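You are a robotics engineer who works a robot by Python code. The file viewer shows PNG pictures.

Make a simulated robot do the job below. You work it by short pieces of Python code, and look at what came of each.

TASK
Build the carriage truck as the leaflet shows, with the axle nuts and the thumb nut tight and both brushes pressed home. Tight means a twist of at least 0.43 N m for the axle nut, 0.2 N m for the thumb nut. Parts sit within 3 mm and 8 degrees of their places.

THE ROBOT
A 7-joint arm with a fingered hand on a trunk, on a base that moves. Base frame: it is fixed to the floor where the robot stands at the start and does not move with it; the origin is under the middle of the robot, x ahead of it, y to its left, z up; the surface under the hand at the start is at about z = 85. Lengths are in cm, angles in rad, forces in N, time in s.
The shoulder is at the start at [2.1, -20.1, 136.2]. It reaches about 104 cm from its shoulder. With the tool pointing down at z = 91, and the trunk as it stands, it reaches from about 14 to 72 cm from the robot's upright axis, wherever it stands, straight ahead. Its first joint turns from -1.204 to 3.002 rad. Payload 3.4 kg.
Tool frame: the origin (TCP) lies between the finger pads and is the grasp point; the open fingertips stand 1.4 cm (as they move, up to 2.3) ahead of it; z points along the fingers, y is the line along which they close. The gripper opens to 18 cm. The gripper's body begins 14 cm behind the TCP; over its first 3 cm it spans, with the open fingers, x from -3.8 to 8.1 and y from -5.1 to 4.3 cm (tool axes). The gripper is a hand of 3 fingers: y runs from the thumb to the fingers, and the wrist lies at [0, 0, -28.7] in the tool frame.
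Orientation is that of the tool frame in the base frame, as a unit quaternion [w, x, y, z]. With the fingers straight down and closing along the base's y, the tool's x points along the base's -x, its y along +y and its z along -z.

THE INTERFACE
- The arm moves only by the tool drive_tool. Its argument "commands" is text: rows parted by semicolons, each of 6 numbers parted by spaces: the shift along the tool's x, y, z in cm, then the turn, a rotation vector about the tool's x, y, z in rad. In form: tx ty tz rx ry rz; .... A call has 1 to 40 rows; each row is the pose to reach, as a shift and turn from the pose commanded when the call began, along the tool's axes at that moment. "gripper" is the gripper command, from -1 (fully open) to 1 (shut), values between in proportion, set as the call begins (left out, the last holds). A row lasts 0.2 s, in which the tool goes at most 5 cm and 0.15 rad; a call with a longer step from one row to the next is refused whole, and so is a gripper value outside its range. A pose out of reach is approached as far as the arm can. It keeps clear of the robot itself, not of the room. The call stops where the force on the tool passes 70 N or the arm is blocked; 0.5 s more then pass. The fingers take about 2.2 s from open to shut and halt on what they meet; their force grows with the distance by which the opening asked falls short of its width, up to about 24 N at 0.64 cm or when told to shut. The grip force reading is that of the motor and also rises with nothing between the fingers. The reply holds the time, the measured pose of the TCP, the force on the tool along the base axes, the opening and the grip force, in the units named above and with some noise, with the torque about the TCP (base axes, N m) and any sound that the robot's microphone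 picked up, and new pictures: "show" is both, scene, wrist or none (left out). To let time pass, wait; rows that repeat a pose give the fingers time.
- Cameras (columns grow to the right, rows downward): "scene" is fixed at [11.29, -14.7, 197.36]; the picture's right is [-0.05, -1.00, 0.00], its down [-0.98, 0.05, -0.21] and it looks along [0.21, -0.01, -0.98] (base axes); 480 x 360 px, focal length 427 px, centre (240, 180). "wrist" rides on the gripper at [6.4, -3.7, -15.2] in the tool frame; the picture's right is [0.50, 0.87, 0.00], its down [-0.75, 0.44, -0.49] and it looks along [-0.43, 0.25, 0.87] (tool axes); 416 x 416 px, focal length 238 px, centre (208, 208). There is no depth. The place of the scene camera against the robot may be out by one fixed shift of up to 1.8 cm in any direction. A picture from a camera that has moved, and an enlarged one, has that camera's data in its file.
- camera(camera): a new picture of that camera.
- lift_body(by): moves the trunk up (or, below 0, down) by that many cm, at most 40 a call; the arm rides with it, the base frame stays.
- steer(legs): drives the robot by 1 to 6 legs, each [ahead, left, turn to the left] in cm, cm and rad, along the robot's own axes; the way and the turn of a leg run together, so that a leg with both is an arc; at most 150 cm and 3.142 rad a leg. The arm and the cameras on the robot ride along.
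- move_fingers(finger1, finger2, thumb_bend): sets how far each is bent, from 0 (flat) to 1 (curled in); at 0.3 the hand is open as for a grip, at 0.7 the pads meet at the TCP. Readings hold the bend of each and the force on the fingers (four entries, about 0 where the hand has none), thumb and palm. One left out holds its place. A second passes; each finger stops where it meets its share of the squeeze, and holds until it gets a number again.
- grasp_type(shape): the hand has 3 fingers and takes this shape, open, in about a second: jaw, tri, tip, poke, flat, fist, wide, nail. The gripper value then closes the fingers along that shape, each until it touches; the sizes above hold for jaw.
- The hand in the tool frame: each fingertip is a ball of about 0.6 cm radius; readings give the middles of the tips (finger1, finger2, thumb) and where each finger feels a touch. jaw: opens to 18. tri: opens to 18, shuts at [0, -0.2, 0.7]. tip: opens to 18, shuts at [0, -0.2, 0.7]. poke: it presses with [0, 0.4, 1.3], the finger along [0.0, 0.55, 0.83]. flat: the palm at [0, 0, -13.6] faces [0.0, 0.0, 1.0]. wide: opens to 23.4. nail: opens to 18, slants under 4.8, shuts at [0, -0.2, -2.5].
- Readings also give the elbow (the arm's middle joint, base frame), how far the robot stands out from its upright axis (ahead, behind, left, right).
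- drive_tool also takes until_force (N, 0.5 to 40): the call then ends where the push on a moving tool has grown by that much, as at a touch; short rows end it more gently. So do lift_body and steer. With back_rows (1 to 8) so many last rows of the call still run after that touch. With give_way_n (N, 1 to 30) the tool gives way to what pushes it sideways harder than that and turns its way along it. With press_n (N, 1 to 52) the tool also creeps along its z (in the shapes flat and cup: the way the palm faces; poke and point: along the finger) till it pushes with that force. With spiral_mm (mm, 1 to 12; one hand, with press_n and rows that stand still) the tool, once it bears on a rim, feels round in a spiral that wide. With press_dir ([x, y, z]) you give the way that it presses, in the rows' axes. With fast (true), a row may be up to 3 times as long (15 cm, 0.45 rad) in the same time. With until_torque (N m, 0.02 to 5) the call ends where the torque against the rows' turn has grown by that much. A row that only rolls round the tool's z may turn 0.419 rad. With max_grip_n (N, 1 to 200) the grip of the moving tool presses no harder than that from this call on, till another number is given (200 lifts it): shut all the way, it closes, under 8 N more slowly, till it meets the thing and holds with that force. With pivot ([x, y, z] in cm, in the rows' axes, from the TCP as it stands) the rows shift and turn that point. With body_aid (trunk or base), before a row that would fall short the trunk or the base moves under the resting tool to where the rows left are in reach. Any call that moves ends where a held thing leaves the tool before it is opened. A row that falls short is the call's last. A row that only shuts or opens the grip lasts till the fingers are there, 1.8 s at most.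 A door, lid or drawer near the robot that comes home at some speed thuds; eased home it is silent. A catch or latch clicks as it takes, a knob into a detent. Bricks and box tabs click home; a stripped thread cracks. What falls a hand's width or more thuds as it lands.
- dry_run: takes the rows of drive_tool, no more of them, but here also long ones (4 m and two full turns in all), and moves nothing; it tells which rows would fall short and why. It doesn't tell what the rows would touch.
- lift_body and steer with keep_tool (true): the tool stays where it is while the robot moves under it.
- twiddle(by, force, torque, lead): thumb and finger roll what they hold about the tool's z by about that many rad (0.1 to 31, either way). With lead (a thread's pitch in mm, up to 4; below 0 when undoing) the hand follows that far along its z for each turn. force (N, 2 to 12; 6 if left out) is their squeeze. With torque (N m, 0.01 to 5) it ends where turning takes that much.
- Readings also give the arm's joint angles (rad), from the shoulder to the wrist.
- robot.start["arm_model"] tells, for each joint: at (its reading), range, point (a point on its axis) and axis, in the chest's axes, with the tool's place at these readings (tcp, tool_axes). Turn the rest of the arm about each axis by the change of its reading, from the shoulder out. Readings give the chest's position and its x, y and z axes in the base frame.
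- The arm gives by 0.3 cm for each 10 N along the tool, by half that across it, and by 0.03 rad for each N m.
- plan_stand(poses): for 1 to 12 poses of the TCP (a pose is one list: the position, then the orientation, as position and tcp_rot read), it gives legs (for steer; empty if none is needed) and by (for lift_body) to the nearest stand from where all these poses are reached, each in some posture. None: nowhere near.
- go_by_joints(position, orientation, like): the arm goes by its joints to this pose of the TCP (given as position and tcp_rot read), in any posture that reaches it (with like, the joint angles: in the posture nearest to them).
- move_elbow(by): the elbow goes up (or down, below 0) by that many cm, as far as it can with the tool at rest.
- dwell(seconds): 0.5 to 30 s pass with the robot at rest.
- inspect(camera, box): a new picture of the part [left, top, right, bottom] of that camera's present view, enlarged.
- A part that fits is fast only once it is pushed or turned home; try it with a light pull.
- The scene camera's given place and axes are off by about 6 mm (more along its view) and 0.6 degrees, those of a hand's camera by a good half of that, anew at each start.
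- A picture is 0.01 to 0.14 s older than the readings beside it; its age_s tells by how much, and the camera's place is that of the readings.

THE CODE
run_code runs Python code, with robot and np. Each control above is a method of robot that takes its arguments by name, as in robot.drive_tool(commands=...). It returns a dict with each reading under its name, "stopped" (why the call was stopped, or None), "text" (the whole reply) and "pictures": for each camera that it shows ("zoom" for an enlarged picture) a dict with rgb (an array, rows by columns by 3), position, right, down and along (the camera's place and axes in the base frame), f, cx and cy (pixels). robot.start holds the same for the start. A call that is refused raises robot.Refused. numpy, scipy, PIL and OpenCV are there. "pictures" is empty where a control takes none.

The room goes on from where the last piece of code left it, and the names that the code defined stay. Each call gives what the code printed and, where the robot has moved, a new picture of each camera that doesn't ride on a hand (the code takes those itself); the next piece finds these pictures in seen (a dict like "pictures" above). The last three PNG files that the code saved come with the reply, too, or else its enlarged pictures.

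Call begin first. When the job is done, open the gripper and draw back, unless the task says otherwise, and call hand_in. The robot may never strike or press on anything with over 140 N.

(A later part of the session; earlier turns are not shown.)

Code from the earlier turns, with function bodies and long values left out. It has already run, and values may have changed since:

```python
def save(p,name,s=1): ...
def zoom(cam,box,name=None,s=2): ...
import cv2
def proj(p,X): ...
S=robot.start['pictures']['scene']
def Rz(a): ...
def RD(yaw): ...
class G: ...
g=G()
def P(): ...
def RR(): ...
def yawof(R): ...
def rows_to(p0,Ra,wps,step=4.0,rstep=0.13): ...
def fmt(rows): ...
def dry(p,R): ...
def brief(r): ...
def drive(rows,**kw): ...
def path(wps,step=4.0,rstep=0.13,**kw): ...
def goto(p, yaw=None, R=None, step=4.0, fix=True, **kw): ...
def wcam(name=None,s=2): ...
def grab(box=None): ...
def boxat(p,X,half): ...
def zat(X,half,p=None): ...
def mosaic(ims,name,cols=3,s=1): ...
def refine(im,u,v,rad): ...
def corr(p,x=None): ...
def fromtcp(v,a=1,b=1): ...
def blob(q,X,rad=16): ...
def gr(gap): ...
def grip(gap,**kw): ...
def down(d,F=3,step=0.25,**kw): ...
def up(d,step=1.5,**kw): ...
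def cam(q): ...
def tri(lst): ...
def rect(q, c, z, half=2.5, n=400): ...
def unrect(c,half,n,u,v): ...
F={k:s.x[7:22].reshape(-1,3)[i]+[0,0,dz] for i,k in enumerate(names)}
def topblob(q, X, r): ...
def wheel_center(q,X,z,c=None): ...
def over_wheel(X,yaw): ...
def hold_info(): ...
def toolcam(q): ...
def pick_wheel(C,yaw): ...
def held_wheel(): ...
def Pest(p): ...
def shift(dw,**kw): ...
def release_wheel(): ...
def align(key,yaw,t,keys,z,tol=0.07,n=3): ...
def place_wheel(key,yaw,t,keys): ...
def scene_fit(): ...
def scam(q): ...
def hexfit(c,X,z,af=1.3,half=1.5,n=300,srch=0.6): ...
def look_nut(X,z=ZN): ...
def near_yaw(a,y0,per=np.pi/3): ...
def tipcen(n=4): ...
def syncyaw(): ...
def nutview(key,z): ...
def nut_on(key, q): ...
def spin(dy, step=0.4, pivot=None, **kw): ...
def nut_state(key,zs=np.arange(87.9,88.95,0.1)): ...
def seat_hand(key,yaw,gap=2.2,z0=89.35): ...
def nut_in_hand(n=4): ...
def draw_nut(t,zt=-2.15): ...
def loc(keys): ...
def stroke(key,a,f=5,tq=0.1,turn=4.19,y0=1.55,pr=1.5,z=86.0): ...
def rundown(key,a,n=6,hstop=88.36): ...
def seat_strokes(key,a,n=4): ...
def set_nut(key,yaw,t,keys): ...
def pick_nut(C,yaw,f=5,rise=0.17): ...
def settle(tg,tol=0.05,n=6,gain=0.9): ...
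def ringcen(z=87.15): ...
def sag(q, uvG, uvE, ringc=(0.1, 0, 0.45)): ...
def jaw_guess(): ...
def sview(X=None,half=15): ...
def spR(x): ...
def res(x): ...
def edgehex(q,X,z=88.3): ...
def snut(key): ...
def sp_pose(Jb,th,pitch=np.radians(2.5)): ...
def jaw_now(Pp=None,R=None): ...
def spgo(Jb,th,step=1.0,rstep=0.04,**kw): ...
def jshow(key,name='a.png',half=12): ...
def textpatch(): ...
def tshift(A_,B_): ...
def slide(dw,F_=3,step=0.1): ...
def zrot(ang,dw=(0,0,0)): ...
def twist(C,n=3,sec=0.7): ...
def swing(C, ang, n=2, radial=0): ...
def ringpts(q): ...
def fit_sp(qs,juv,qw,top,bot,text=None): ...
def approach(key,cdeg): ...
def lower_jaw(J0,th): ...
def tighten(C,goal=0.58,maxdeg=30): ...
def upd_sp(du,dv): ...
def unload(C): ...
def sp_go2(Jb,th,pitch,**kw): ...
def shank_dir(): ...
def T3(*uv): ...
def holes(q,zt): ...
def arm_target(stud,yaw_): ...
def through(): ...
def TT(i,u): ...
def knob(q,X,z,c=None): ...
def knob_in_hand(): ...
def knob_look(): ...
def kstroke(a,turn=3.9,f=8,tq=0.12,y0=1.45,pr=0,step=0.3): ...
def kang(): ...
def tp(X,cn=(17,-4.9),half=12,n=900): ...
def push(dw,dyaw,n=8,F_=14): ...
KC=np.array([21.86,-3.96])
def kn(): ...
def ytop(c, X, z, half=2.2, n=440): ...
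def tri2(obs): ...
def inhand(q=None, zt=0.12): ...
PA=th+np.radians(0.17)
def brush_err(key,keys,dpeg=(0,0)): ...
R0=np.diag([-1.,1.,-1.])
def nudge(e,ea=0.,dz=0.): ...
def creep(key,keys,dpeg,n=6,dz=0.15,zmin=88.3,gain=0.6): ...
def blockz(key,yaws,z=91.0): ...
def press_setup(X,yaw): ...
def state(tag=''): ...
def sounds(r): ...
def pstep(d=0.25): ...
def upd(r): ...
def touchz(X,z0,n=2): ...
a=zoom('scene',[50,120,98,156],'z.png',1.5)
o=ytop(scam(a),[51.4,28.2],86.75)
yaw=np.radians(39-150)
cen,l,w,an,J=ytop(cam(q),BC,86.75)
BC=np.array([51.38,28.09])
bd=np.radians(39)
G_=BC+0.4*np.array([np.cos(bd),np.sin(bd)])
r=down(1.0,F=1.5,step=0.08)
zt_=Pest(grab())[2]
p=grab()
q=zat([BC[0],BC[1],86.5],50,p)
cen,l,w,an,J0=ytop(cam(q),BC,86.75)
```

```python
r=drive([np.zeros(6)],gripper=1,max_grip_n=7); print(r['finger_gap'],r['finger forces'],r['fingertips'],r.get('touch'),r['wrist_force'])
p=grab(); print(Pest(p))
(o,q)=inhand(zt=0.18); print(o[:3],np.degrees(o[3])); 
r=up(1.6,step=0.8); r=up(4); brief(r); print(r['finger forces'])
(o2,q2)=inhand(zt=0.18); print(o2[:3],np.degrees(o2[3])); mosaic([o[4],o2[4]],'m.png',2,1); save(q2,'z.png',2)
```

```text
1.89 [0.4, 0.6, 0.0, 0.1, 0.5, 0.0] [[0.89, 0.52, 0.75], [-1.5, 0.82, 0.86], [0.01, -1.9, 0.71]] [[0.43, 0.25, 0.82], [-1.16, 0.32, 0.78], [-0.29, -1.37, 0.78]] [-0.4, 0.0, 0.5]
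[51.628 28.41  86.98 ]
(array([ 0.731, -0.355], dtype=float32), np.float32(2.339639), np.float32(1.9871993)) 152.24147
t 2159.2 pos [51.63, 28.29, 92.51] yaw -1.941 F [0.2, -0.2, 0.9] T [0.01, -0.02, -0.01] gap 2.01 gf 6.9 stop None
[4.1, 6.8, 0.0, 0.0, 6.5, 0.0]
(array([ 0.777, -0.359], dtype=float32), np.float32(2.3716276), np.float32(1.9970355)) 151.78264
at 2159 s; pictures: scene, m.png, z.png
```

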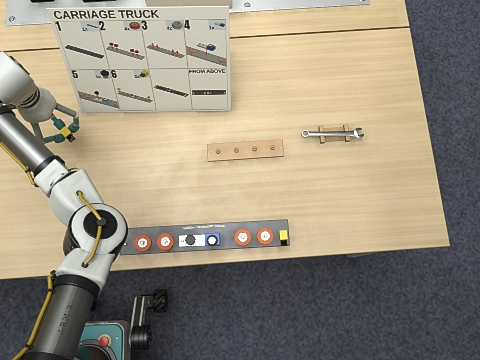

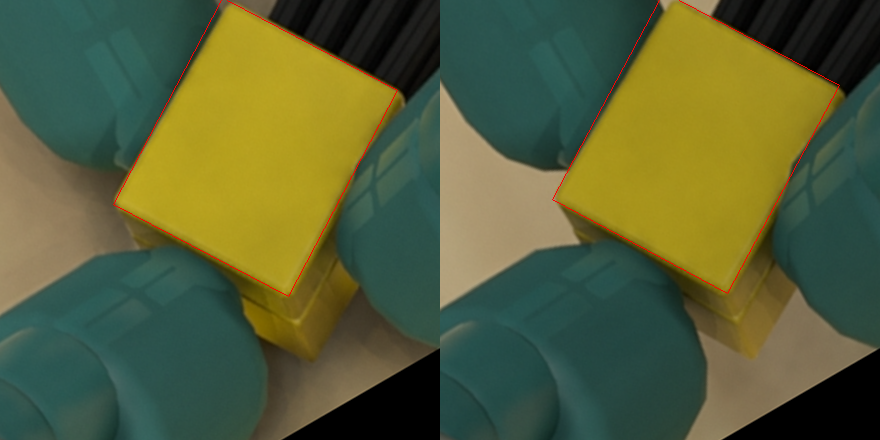

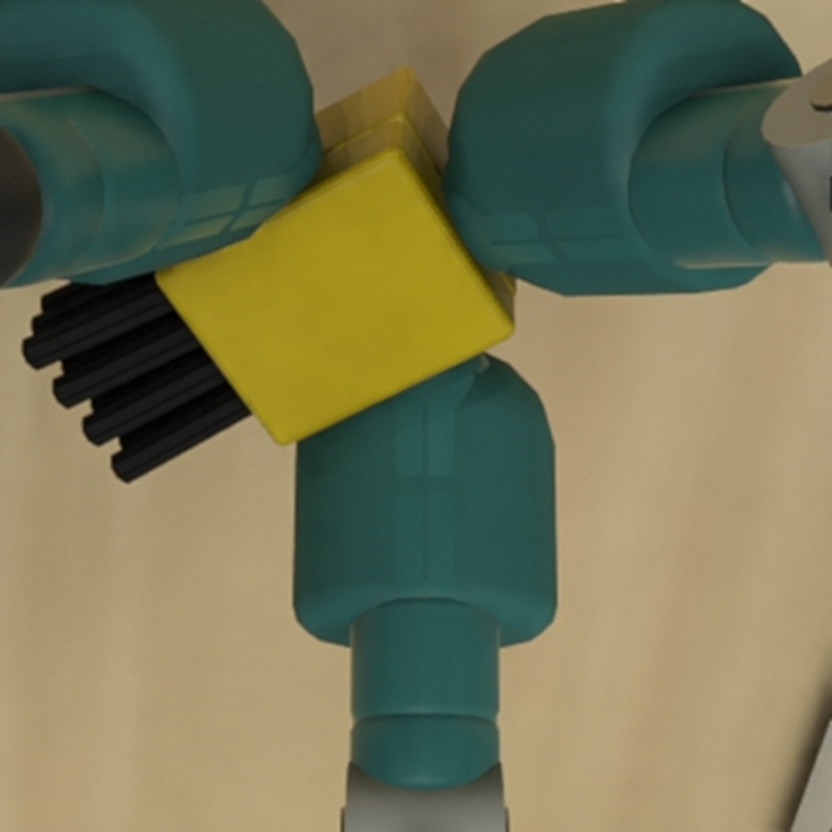

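```python
from scipy.optimize import least_squares
def ytop(c,X,z,half=2.2,n=440):
    I=rect(c,X,z,half,n); f=cv2.GaussianBlur(I.astype(np.float32),(0,0),1.0)
    yel=(f[...,0]+f[...,1])/2-f[...,2]; lum=f[...,1]
    m0=(yel>0.45*(f[...,0]+f[...,1])/2)&(lum>50)
    ref_=np.percentile(lum[m0],70); m=(m0&(lum>0.83*ref_)).astype(np.uint8)
    m=cv2.morphologyEx(m,cv2.MORPH_OPEN,np.ones((7,7),np.uint8))
    cs,_=cv2.findContours(m,cv2.RETR_EXTERNAL,cv2.CHAIN_APPROX_NONE); cn=max(cs,key=cv2.contourArea)
    bx=cv2.boxPoints(cv2.minAreaRect(cn)); Wc=np.array([unrect(X,half,n,u,v) for u,v in bx]); e1=Wc[1]-Wc[0]; e2=Wc[2]-Wc[1]
    if np.linalg.norm(e1)<np.linalg.norm(e2): e1,e2=e2,e1
    Pt=np.array([unrect(X,half,n,float(u),float(v)) for u,v in cn[:,0]])
    def rs(x):
        d=Pt-x[:2]; a_=d@[np.cos(x[2]),np.sin(x[2])]; b_=d@[-np.sin(x[2]),np.cos(x[2])]
        return np.maximum(np.abs(a_)-x[3]/2,np.abs(b_)-x[4]/2)
    x=least_squares(rs,np.r_[Wc.mean(0),np.arctan2(e1[1],e1[0]),np.linalg.norm(e1),np.linalg.norm(e2)].astype(float),loss='cauchy',f_scale=0.015).x
    ua=np.array([np.cos(x[2]),np.sin(x[2])]); ub=np.array([-ua[1],ua[0]]); J=I.copy(); px=2*half/(n-1)
    cr=[x[:2]+sa_*ua*x[3]/2+sb_*ub*x[4]/2 for sa_,sb_ in [(1,1),(1,-1),(-1,-1),(-1,1)]]
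    cv2.polylines(J,[np.array([[(X[1]+half-w_[1])/px,(X[0]+half-w_[0])/px] for w_ in cr]).round().astype(np.int32)],True,(255,0,0),1)
    return x[:2],x[3],x[4],x[2]%np.pi,J
def inhand(q=None,zt=0.18):
    if q is None: q=zoom('wrist',[158,158,258,258])
    c=dict(toolcam(q))
    for k in ['position','right','down','along']: c[k]=R0@np.array(c[k])
    o=list(ytop(c,[0.7,-0.35],-zt)); o[3]+=np.pi; return o,q
(o2,q2)=inhand(); print(o2[:3],np.degrees(o2[3]))
yawP=np.pi+PA-o2[3]; tg=F['pegL']-Rz(yawP)@np.r_[o2[0],0]; print(yawP,tg)
r=goto([42,24,96],-2.2); r=goto([tg[0],tg[1],96],yawP); r=goto([tg[0],tg[1],93],yawP); brief(r)
(o2,q2)=inhand(); print(o2[:3],np.degrees(o2[3]))
pe,o,pats=loc(['pegL','ax1','ax2'])
p=grab(); save(p,'w.png',2); mosaic(pats+[cv2.resize(o2[4],(200,200))],'m.png',4,1.5)
q=zat(F['pegL'],45,p); save(rect(cam(q),F['pegL'],86.87,2.5,600),'a.png')
```

```text
[array([ 0.764, -0.373]), np.float64(2.3083035783447348), np.float64(1.8777963304652163)] 330.5932518095212
-2.6132349329676594 [22.507 13.088 86.866]
t 2165.5 pos [22.45, 13.24, 92.84] yaw -2.609 F [-0.5, 0.6, -0.7] T [0.04, 0.02, 0.01] gap 2.07 gf 6.8 stop None
[array([ 0.74 , -0.427]), np.float64(2.32957412022622), np.float64(1.9010816086576325)] 330.3802531165322
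offsets [[-0.03, -0.1], [-0.06, -0.05], [-0.03, 0.01]] Pest [22.458 13.207 92.935]
at 2167 s; pictures: scene, w.png, m.png, a.png
```

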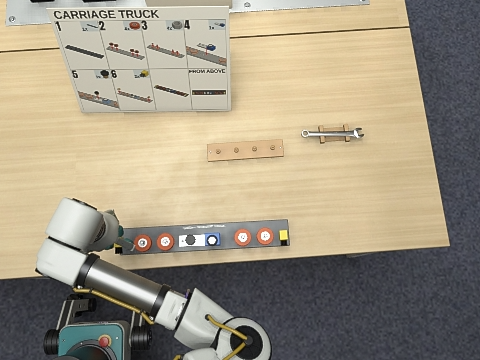

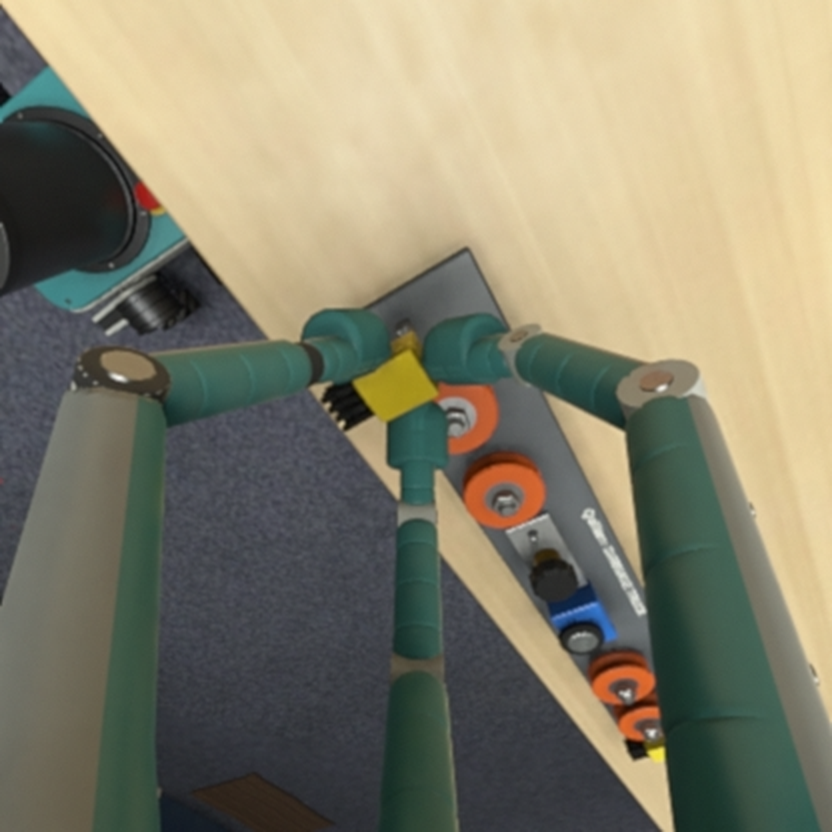

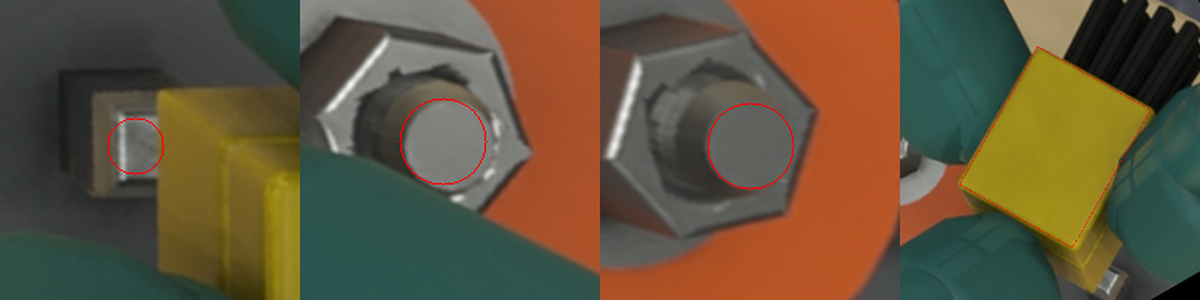

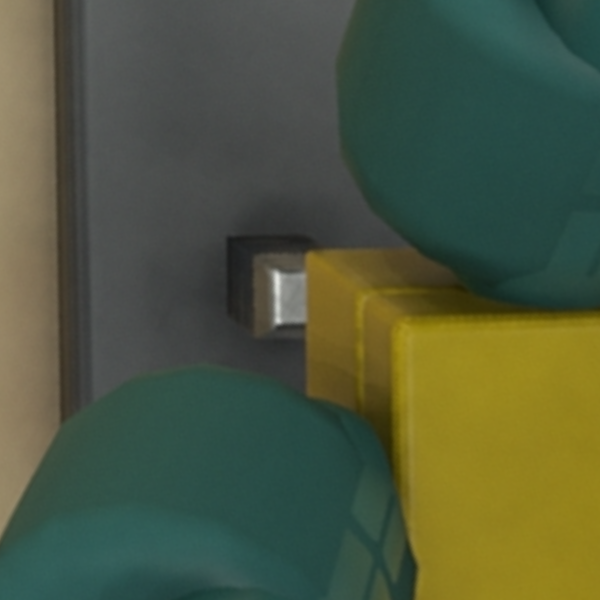

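```python
r=goto([tg[0],tg[1],89.7],yawP,fix=False)
e,pe,o2=creep('pegL',['ax1','ax2'],(-0.03,-0.04),n=10,zmin=88.5)
p=grab(); q=zat(F['pegL']+[0,0,0.5],55,p); save(q,'z.png',2)
```

```text
no reference
offsets [[0.0, 0.0]] Pest [22.46  13.106 89.845]
   err [ 0.024 -0.123] 0.3 z 89.84 inhand [ 0.74 -0.43] F [0.16, -0.18, -0.01] [3.6, 7.7, 0.0, 0.0, 7.6, 0.1]
offsets [[-0.11, -0.02]] Pest [22.63  13.016 89.68 ]
   err [-0.047 -0.008] 1.0 z 89.68 inhand [ 0.74 -0.42] F [0.06, -0.03, -0.35] [2.0, 5.4, 0.0, 0.0, 5.6, 0.1]
no reference
offsets [[0.0, 0.0]] Pest [22.442 12.917 89.595]
   err [0.036 0.085] 0.4 z 89.60 inhand [ 0.74 -0.42] F [-0.23, 0.0, -0.12] [2.2, 5.5, 0.0, 0.0, 5.6, 0.0]
offsets [[-0.06, -0.05]] Pest [22.51  13.061 89.44 ]
   err [-0.017  0.002] -1.8 z 89.44 inhand [ 0.71 -0.39] F [-0.17, 0.26, 0.34] [2.3, 5.3, 0.1, 0.0, 5.3, 0.0]
no reference
offsets [[0.0, 0.0]] Pest [22.472 12.98  89.375]
   err [0.019 0.048] 1.9 z 89.37 inhand [ 0.77 -0.39] F [-0.23, 0.31, -0.14] [2.1, 5.3, 0.0, 0.1, 5.1, 0.1]
no reference
offsets [[0.0, 0.0]] Pest [22.576 13.076 89.109]
   err [-0.099 -0.038] 0.5 z 89.11 inhand [ 0.75 -0.39] F [0.08, -0.33, -0.02] [1.9, 5.2, 0.1, 0.0, 5.1, 0.0]
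no reference
offsets [[0.0, 0.0]] Pest [22.427 12.998 88.91 ]
   err [0.05  0.043] 0.2 z 88.91 inhand [ 0.75 -0.39] F [-0.01, 0.16, -0.15] [2.0, 5.2, 0.0, 0.1, 5.2, 0.1]
no reference
offsets [[0.0, 0.0]] Pest [22.403 13.111 88.825]
   err [ 0.075 -0.069] 0.2 z 88.82 inhand [ 0.76 -0.39] F [0.04, 0.15, -0.41] [2.0, 5.3, 0.0, 0.0, 5.1, 0.0]
no reference
offsets [[0.0, 0.0]] Pest [22.537 13.143 88.785]
   err [-0.058 -0.102] -0.7 z 88.79 inhand [ 0.76 -0.39] F [0.01, -0.21, 0.1] [2.2, 4.8, 0.0, 0.0, 5.1, 0.1]
offsets [[-0.06, 0.02]] Pest [22.592 13.063 88.655]
   err [-0.095 -0.006] -1.4 z 88.66 inhand [ 0.74 -0.34] F [0.59, -0.14, 1.87] [2.1, 5.4, 0.0, 0.0, 5.5, 0.0]
at 2180 s; pictures: scene, z.png
```

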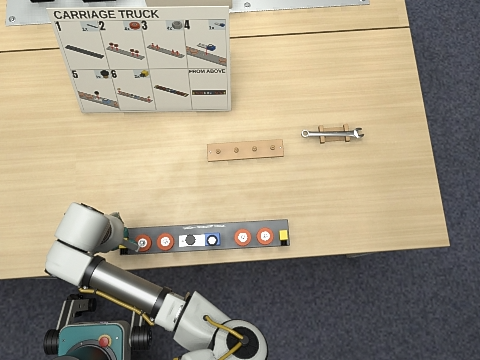

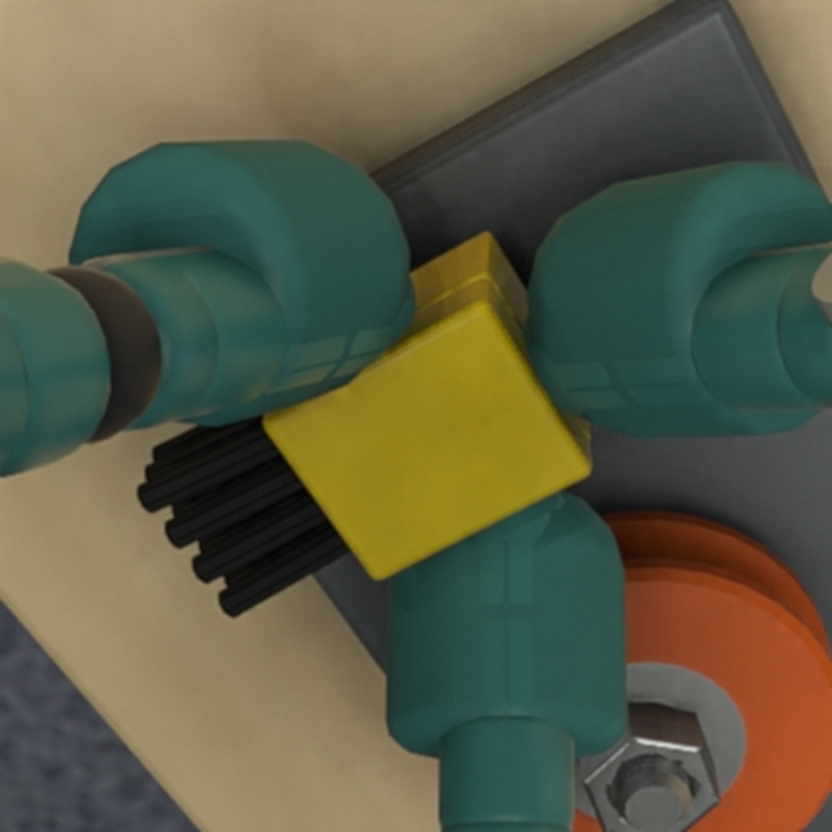

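```python
p=grab(); ims=[]
for k in ['ax1','ax2']:
    q=zat(F[k],35,p); I=rect(cam(q),F[k],F[k][2],1.0,400).copy(); cv2.drawMarker(I,(200,200),(255,0,0),cv2.MARKER_CROSS,20,1); cv2.circle(I,(200,200),60,(255,0,0),1); ims.append(I)
q=zat(F['pegL']+[0,0,1.6],45,p); pe=Pest(p); o=ytop(cam(q),F['pegL'][:2],pe[2]-0.18,2.0,400); print(pe,o[:3],np.degrees(o[3]),'block-peg',o[0]-F['pegL'][:2],g.last['mean force']); ims.append(o[4])
mosaic(ims,'m.png',3,1)
```

```text
[22.592 13.073 88.65 ] (array([21.76 , 12.964]), np.float64(2.361679363315123), np.float64(1.9066417437385168)) 1.3328642466217573 block-peg [ 0.1   -0.061] [0.67, 0.32, 1.87]
at 2181 s; pictures: scene, m.png
```

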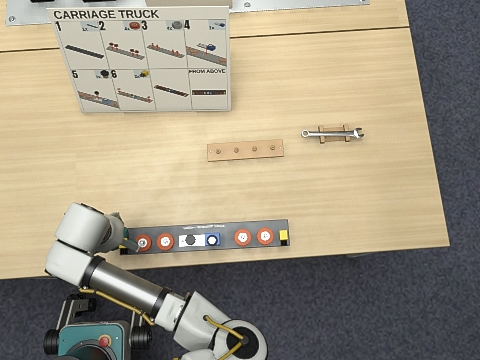

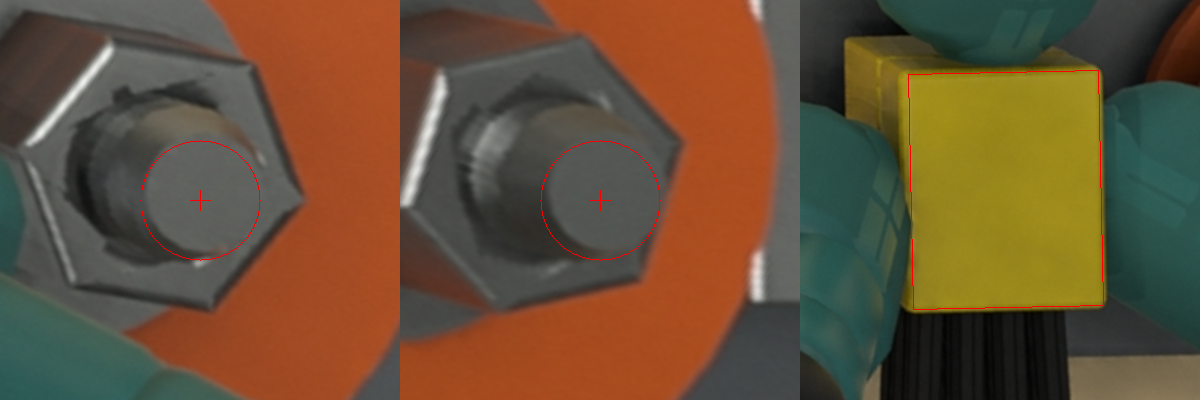

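```python
nudge(np.array([-0.09,-0.01]),0,0.03)
def look():
    p=grab(); pe=Pest(p); q=zat(F['pegL']+[0,0,1.2],45,p); o=ytop(cam(q),F['pegL'][:2],pe[2]-0.18,2.0,400)
    print('z %.2f'%pe[2],'block-peg',(o[0]-F['pegL'][:2]).round(2),'ang %.1f'%np.degrees((o[3]+1)%np.pi-1),'F',g.last['mean force'],g.last['finger forces']); return q,o
q,o=look()
for i in range(7):
    Fm=np.array(g.last['mean force']); v=RR().T@np.r_[np.clip(Fm[:2]*0.02,-.05,.05),-0.18]
    r=drive([np.r_[v/2,0,0,0],np.r_[v,0,0,0]],until_force=3.5)
    q,o=look()
    if g.last['mean force'][2]>2.5 or r['stopped']: print(r['stopped']); break
save(q,'z.png',2)
```

```text
z 88.55 block-peg [-0.2  -0.09] ang 0.5 F [-0.2, -0.02, -0.23] [3.1, 7.2, 0.0, 0.1, 7.1, 0.0]
z 88.45 block-peg [-0.02 -0.1 ] ang 0.9 F [0.3, -0.17, -0.27] [1.9, 5.7, 0.0, 0.0, 5.5, 0.1]
z 88.24 block-peg [-0.07 -0.05] ang 0.9 F [-0.27, -0.11, -0.23] [2.0, 5.7, 0.1, 0.0, 5.6, 0.1]
z 87.87 block-peg [-0.03 -0.03] ang 2.0 F [-0.07, -0.29, -0.43] [2.0, 5.6, 0.0, 0.1, 5.8, 0.0]
z 87.87 block-peg [-0.05 -0.09] ang 1.1 F [-0.1, 0.05, 0.23] [1.8, 5.5, 0.1, 0.1, 5.3, 0.1]
z 87.67 block-peg [-0.03 -0.13] ang 1.7 F [0.31, 0.48, 2.17] [2.1, 6.3, 0.1, 0.1, 6.3, 0.0]
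SOUND 2189.8 ['heard: snap']
z 87.63 block-peg [-0.06 -0.18] ang 2.5 F [0.05, 0.07, 5.14] [4.2, 10.9, 0.0, 0.0, 7.8, 0.0]
None
at 2190 s; pictures: scene, z.png
```

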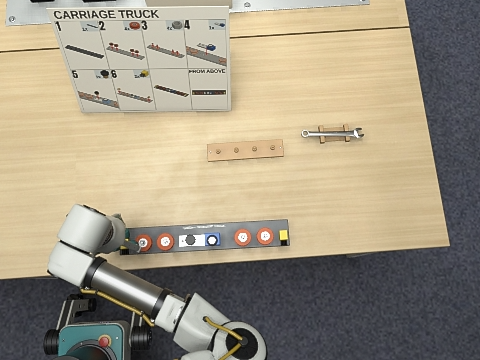

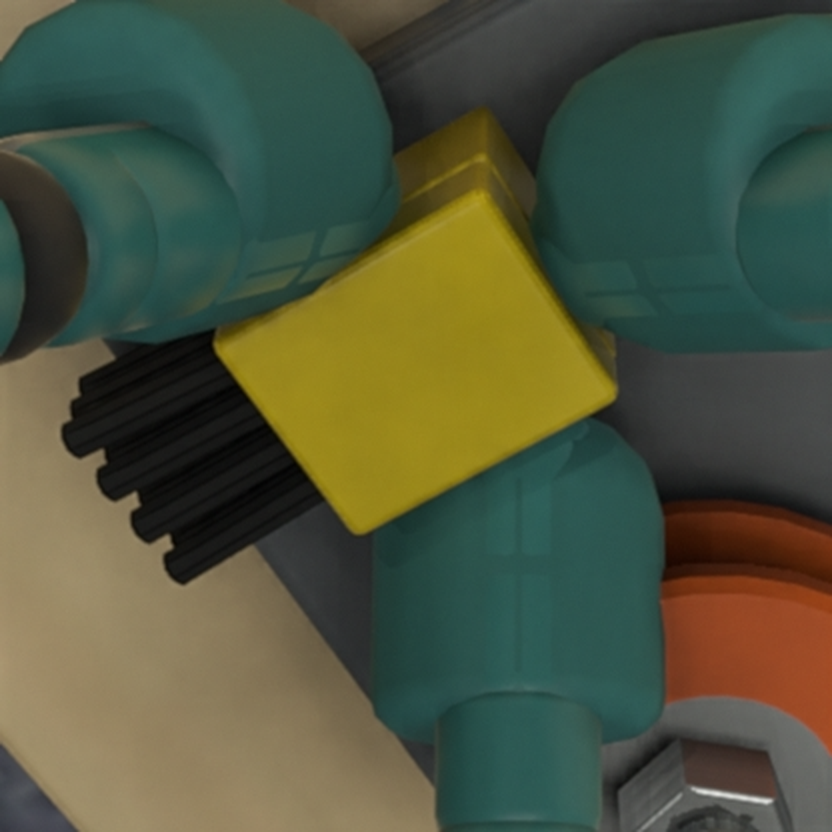

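```python
for i in range(10):
    r=up(0.07,step=0.07); q,o=look()
    if g.last['mean force'][2]<-2.2: break
r=down(0.07,F=3,step=0.07); r=drive([np.zeros(6)],gripper=gr(2.8)); brief(r); print(r['finger forces'])
r=up(1.2,step=0.4); r=up(2.5); 
ims=blockz('pegL',[-2.6,-0.6]); mosaic(ims,'m.png',2,1)
```

```text
z 87.64 block-peg [-0.05 -0.17] ang 2.5 F [0.26, 0.05, 3.65] [3.7, 10.0, 0.1, 0.1, 7.7, 0.0]
z 87.64 block-peg [-0.05 -0.17] ang 2.5 F [-0.28, -0.3, 3.1] [3.7, 10.1, 0.0, 0.0, 7.8, 0.1]
z 87.67 block-peg [-0.04 -0.16] ang 2.4 F [0.42, -1.42, 1.71] [3.4, 8.9, 0.1, 0.1, 6.6, 0.0]
z 87.66 block-peg [-0.01 -0.11] ang 2.5 F [0.17, -0.92, -0.21] [1.7, 5.8, 0.1, 0.0, 4.6, 0.0]
z 87.67 block-peg [-0.01 -0.1 ] ang 2.5 F [-0.07, -0.36, -0.25] [1.8, 5.8, 0.0, 0.0, 4.7, 0.0]
z 87.75 block-peg [-0.05 -0.03] ang 2.4 F [0.17, 0.26, -4.61] [3.0, 6.7, 0.0, 0.0, 6.8, 0.0]
t 2198.6 pos [22.51, 13.03, 87.76] yaw -2.599 F [0.2, 2.0, -0.2] T [-0.02, -0.01, -0.02] gap 2.52 gf 0.0 stop None
[0.1, 2.5, 0.0, 0.0, 0.3, 0.0]
[21.688 12.926] 2.353813652936534 1.969086012882222 3.0187723320587327
[21.821 13.023] 2.328347829047325 1.9383210971183358 2.9147913628059334
top [21.728 13.021 87.747] off peg [ 0.068 -0.004]
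at 2207 s; pictures: scene, m.png
```

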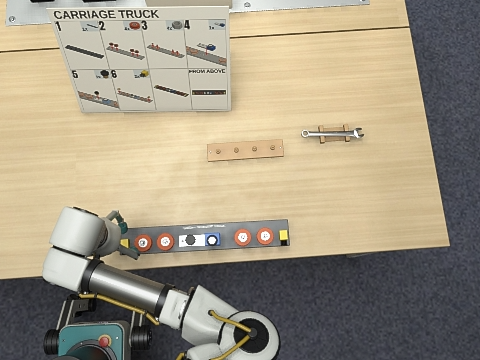

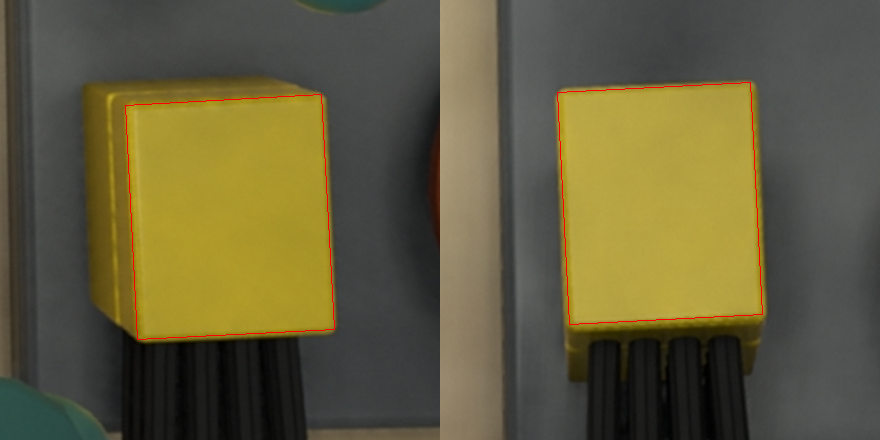

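```python
press_setup([21.73,13.02],-0.6); p=state('touch')
for i in range(4):
    r=pstep(); p=state(i)
    if g.last['mean force'][2]>13: break
r=up(1.2,step=0.2); r=up(3); 
yv=np.radians(-120+15); print(dry([22,38,88],RD(yv))[:150])
r=goto([22,25,95],-1.2); r=goto([22,40,93],yv); r=goto([22,40,88.3]); brief(r)
p=grab(); save(p,'w.png',2); q=zat(np.r_[F['pegL'][:2],86.2],30,p); save(q,'z.png',2); qside=cam(q); print(qside['position'])
save(rect(qside,F['pegL'],85.85,3,900),'a.png')
```

```text
0.01 [[0.51, 0.43, 0.76], [-0.43, 0.41, 0.81], [0.03, -0.43, 0.71]] [0.0, 0.1, 0.0, 0.0, 0.0, 0.1]
settled [21.643 13.046 89.644] 0
t 2213.8 pos [21.67, 13.1, 89.13] yaw -0.601 F [0.1, 0.6, 1.6] T [0.01, 0.0, -0.02] gap 0.01 gf 6.0 stop stopped in row 7: the force on the tool changed by as much as was asked; the commanded pose now lies on the row's line, as far along as the tool got
[0.1, 0.0, 0.0, 0.0, 0.1, 0.1] None
touch P [21.7  12.97 89.12] F [0.36, -0.13, 0.91] ff [0.0, 0.1, 0.0, 0.0, 0.1, 0.1] tips [[0.51, 0.43, 0.76], [-0.42, 0.28, 0.71], [0.03, -0.43, 0.71]]
0 P [21.68 13.06 89.14] F [1.26, -0.05, 4.65] ff [0.0, 0.0, 0.1, 0.0, 0.1, 0.1] tips [[0.51, 0.43, 0.76], [-0.42, 0.28, 0.71], [0.03, -0.43, 0.71]]
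1 P [21.7  13.05 89.11] F [0.77, -0.46, 10.08] ff [0.0, 0.0, 0.1, 0.0, 0.1, 0.0] tips [[0.51, 0.43, 0.76], [-0.29, 0.26, 0.71], [0.03, -0.43, 0.71]]
2 P [21.75 12.99 89.18] F [-2.06, -1.33, 17.12] ff [0.0, 0.1, 0.1, 0.0, 0.0, 0.1] tips [[0.51, 0.43, 0.76], [-0.29, 0.26, 0.71], [0.03, -0.43, 0.71]]
every row is in reach
fingertips at the last pose, as now bent (base frame): [[22.4, 38.4, 87.2], [22.2, 37.5, 87.1], [21.6, 38.1, 87.2]]
t 2230.3 pos [21.97, 40.06, 88.18] yaw -1.835 F [0.2, 0.5, -0.1] T [-0.01, 0.01, 0.0] gap 0.01 gf 6.1 stop None
[ 20.027  46.979 103.037]
at 2231 s; pictures: scene, w.png, z.png, a.png
```

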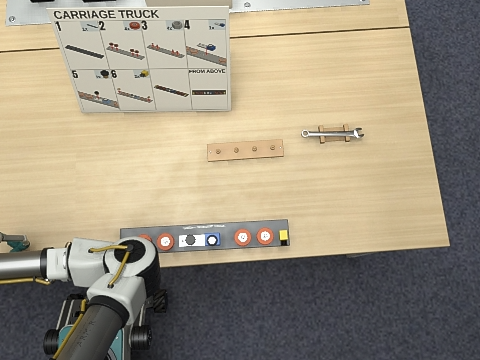

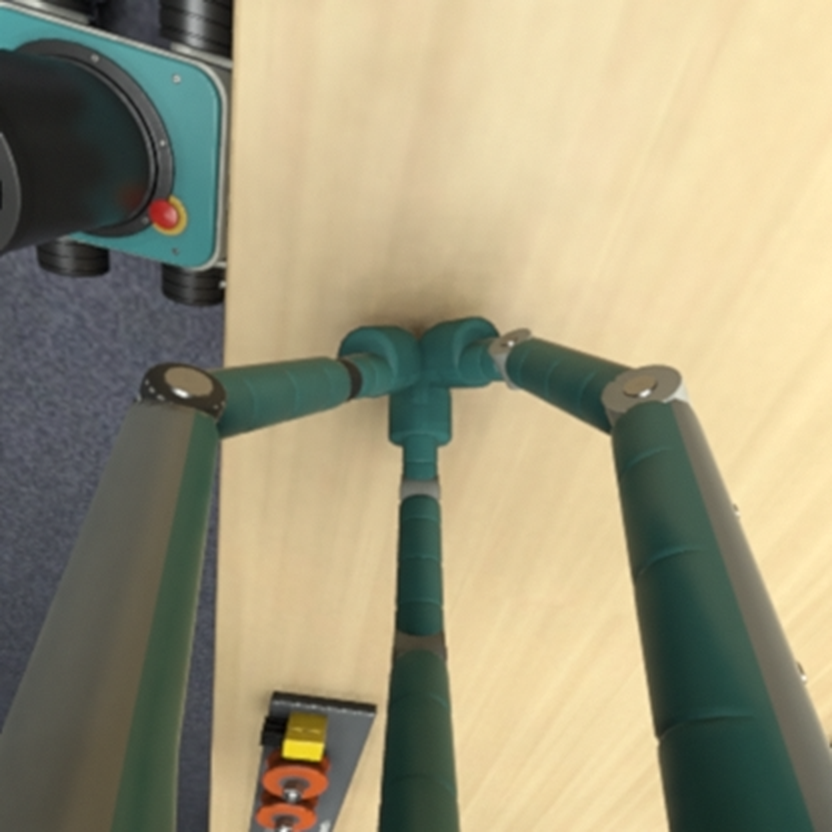

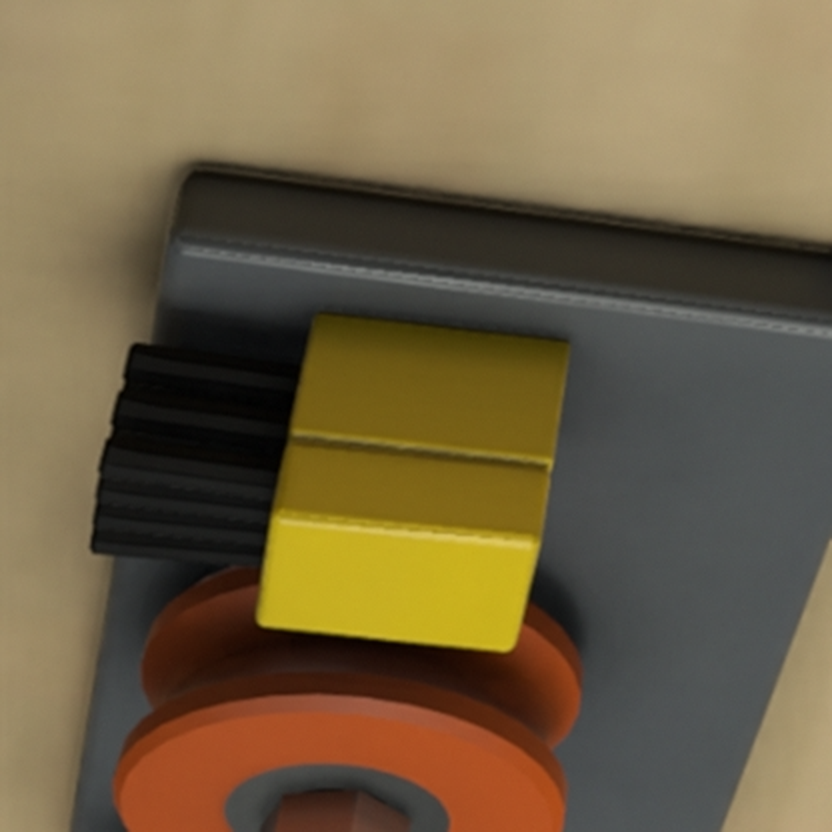

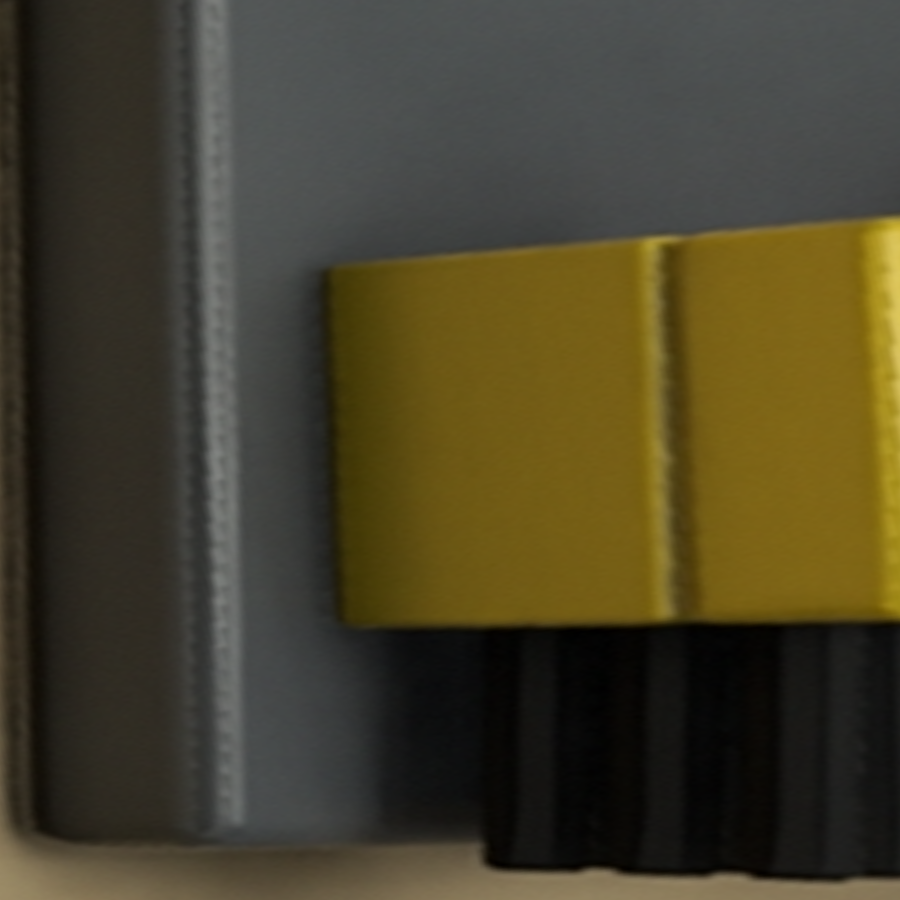

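```python
r=goto([22,40,106]); r=drive([np.zeros(6)],gripper=-1,max_grip_n=200); r=goto([24,36,108],-0.8)
r=upd(robot.steer(legs=[[-22,0,0]])); print(r['stopped'],r['robot x, y, heading'],r['position'],r['finger_gap'])
zs=zoom('scene',[105,195,305,290],'zs.png',2)
ims=[]
for k in ['ax1','ax2','ax3','ax4']:
    o=snut(k); print(k,(o[0]-F[k])[:2].round(2),np.degrees(o[1]).round(1)); ims.append(o[2])
uv=proj(scam(S),F['stud']); q=zoom('scene',[uv[0]-20,uv[1]-15,uv[0]+20,uv[1]+15]); c,a,J=knob(q,KC,88.8,scam(q)); print('knob',c,np.degrees(a))
for k in ['pegL','pegR']:
    uv=proj(scam(S),F[k]); q=zoom('scene',[uv[0]-20,uv[1]-15,uv[0]+20,uv[1]+15]); o=ytop(scam(q),F[k][:2],87.7); print(k,(o[0]-F[k][:2]).round(2),np.degrees(o[3]).round(1))
q=robot.camera(camera='scene')['pictures']['scene']
save(np.hstack([S['rgb'],q['rgb']]),'cmp.png',1.6)
save(rect(scam(zs),[22,-4.5],86.6,7,800),'a.png')
```

```text
None [-38.44, 37.03, 0.002] [1.71, 35.96, 107.99] 18.0
ax1 [-0.02 -0.02] 50.0
ax2 [-0.02 -0.01] 13.0
ax3 [0.02 0.02] 26.0
ax4 [0.02 0.04] 11.0
knob [21.92 -3.98] 6.0
pegL [-0.01  0.01] 2.8
pegR [0.01 0.03] 1.6
at 2239 s; pictures: scene, zs.png, cmp.png, a.png
```

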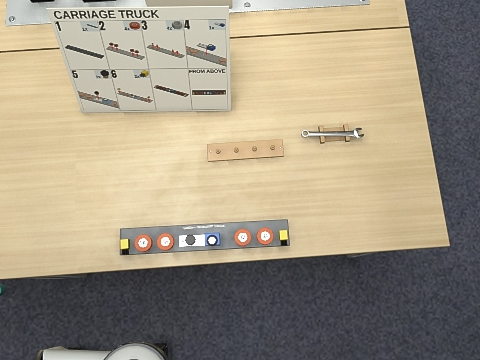

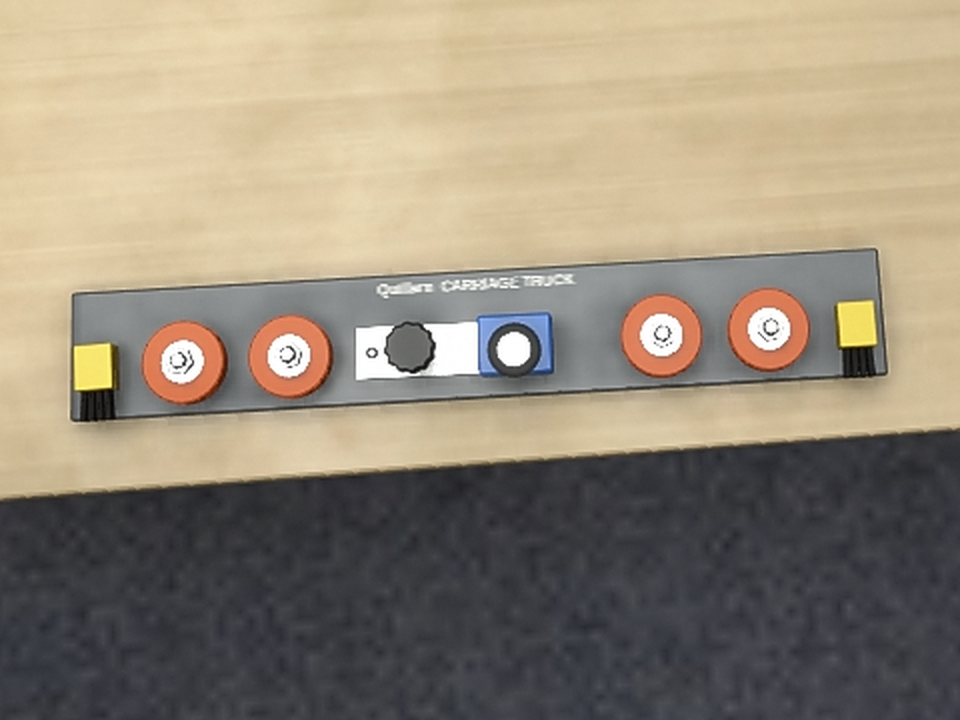

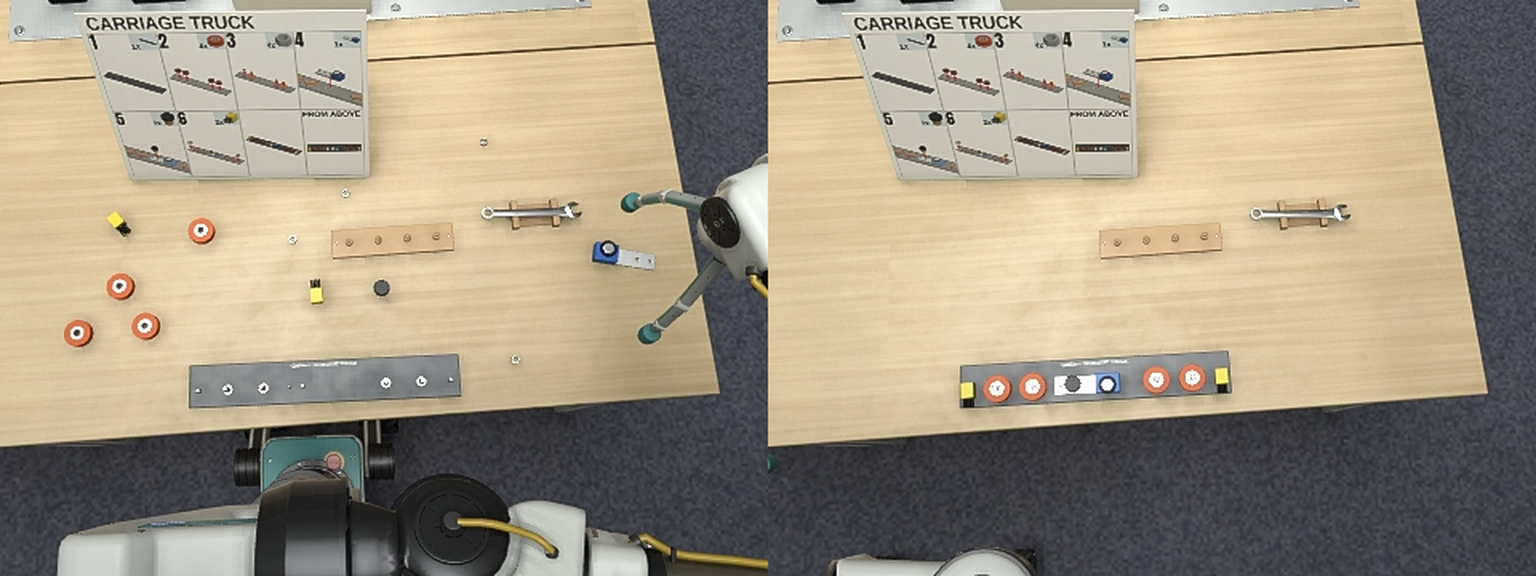

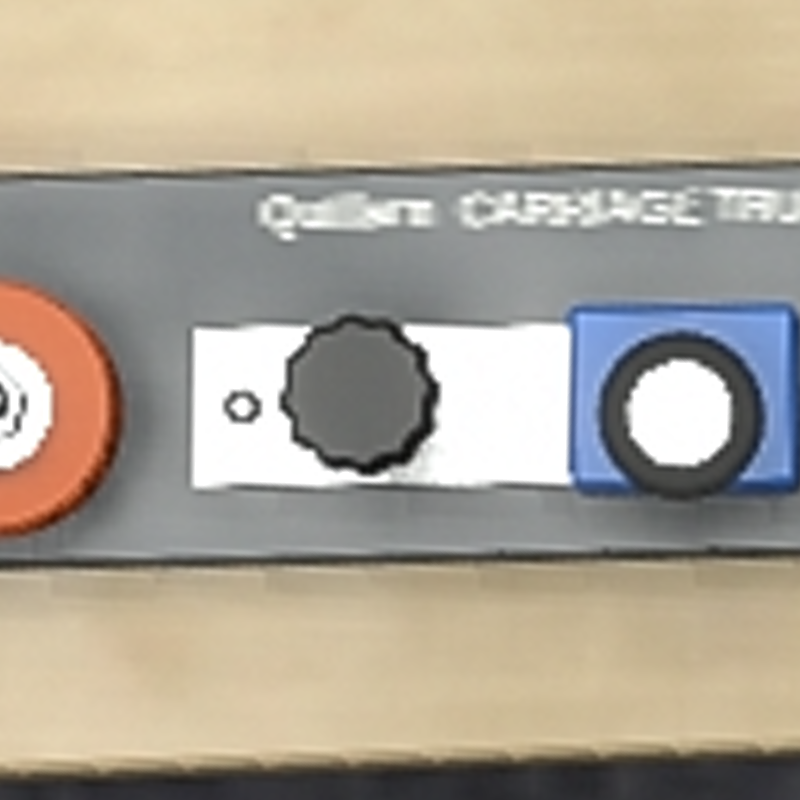

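Request:
hand_in()

```text
Handed in.
```

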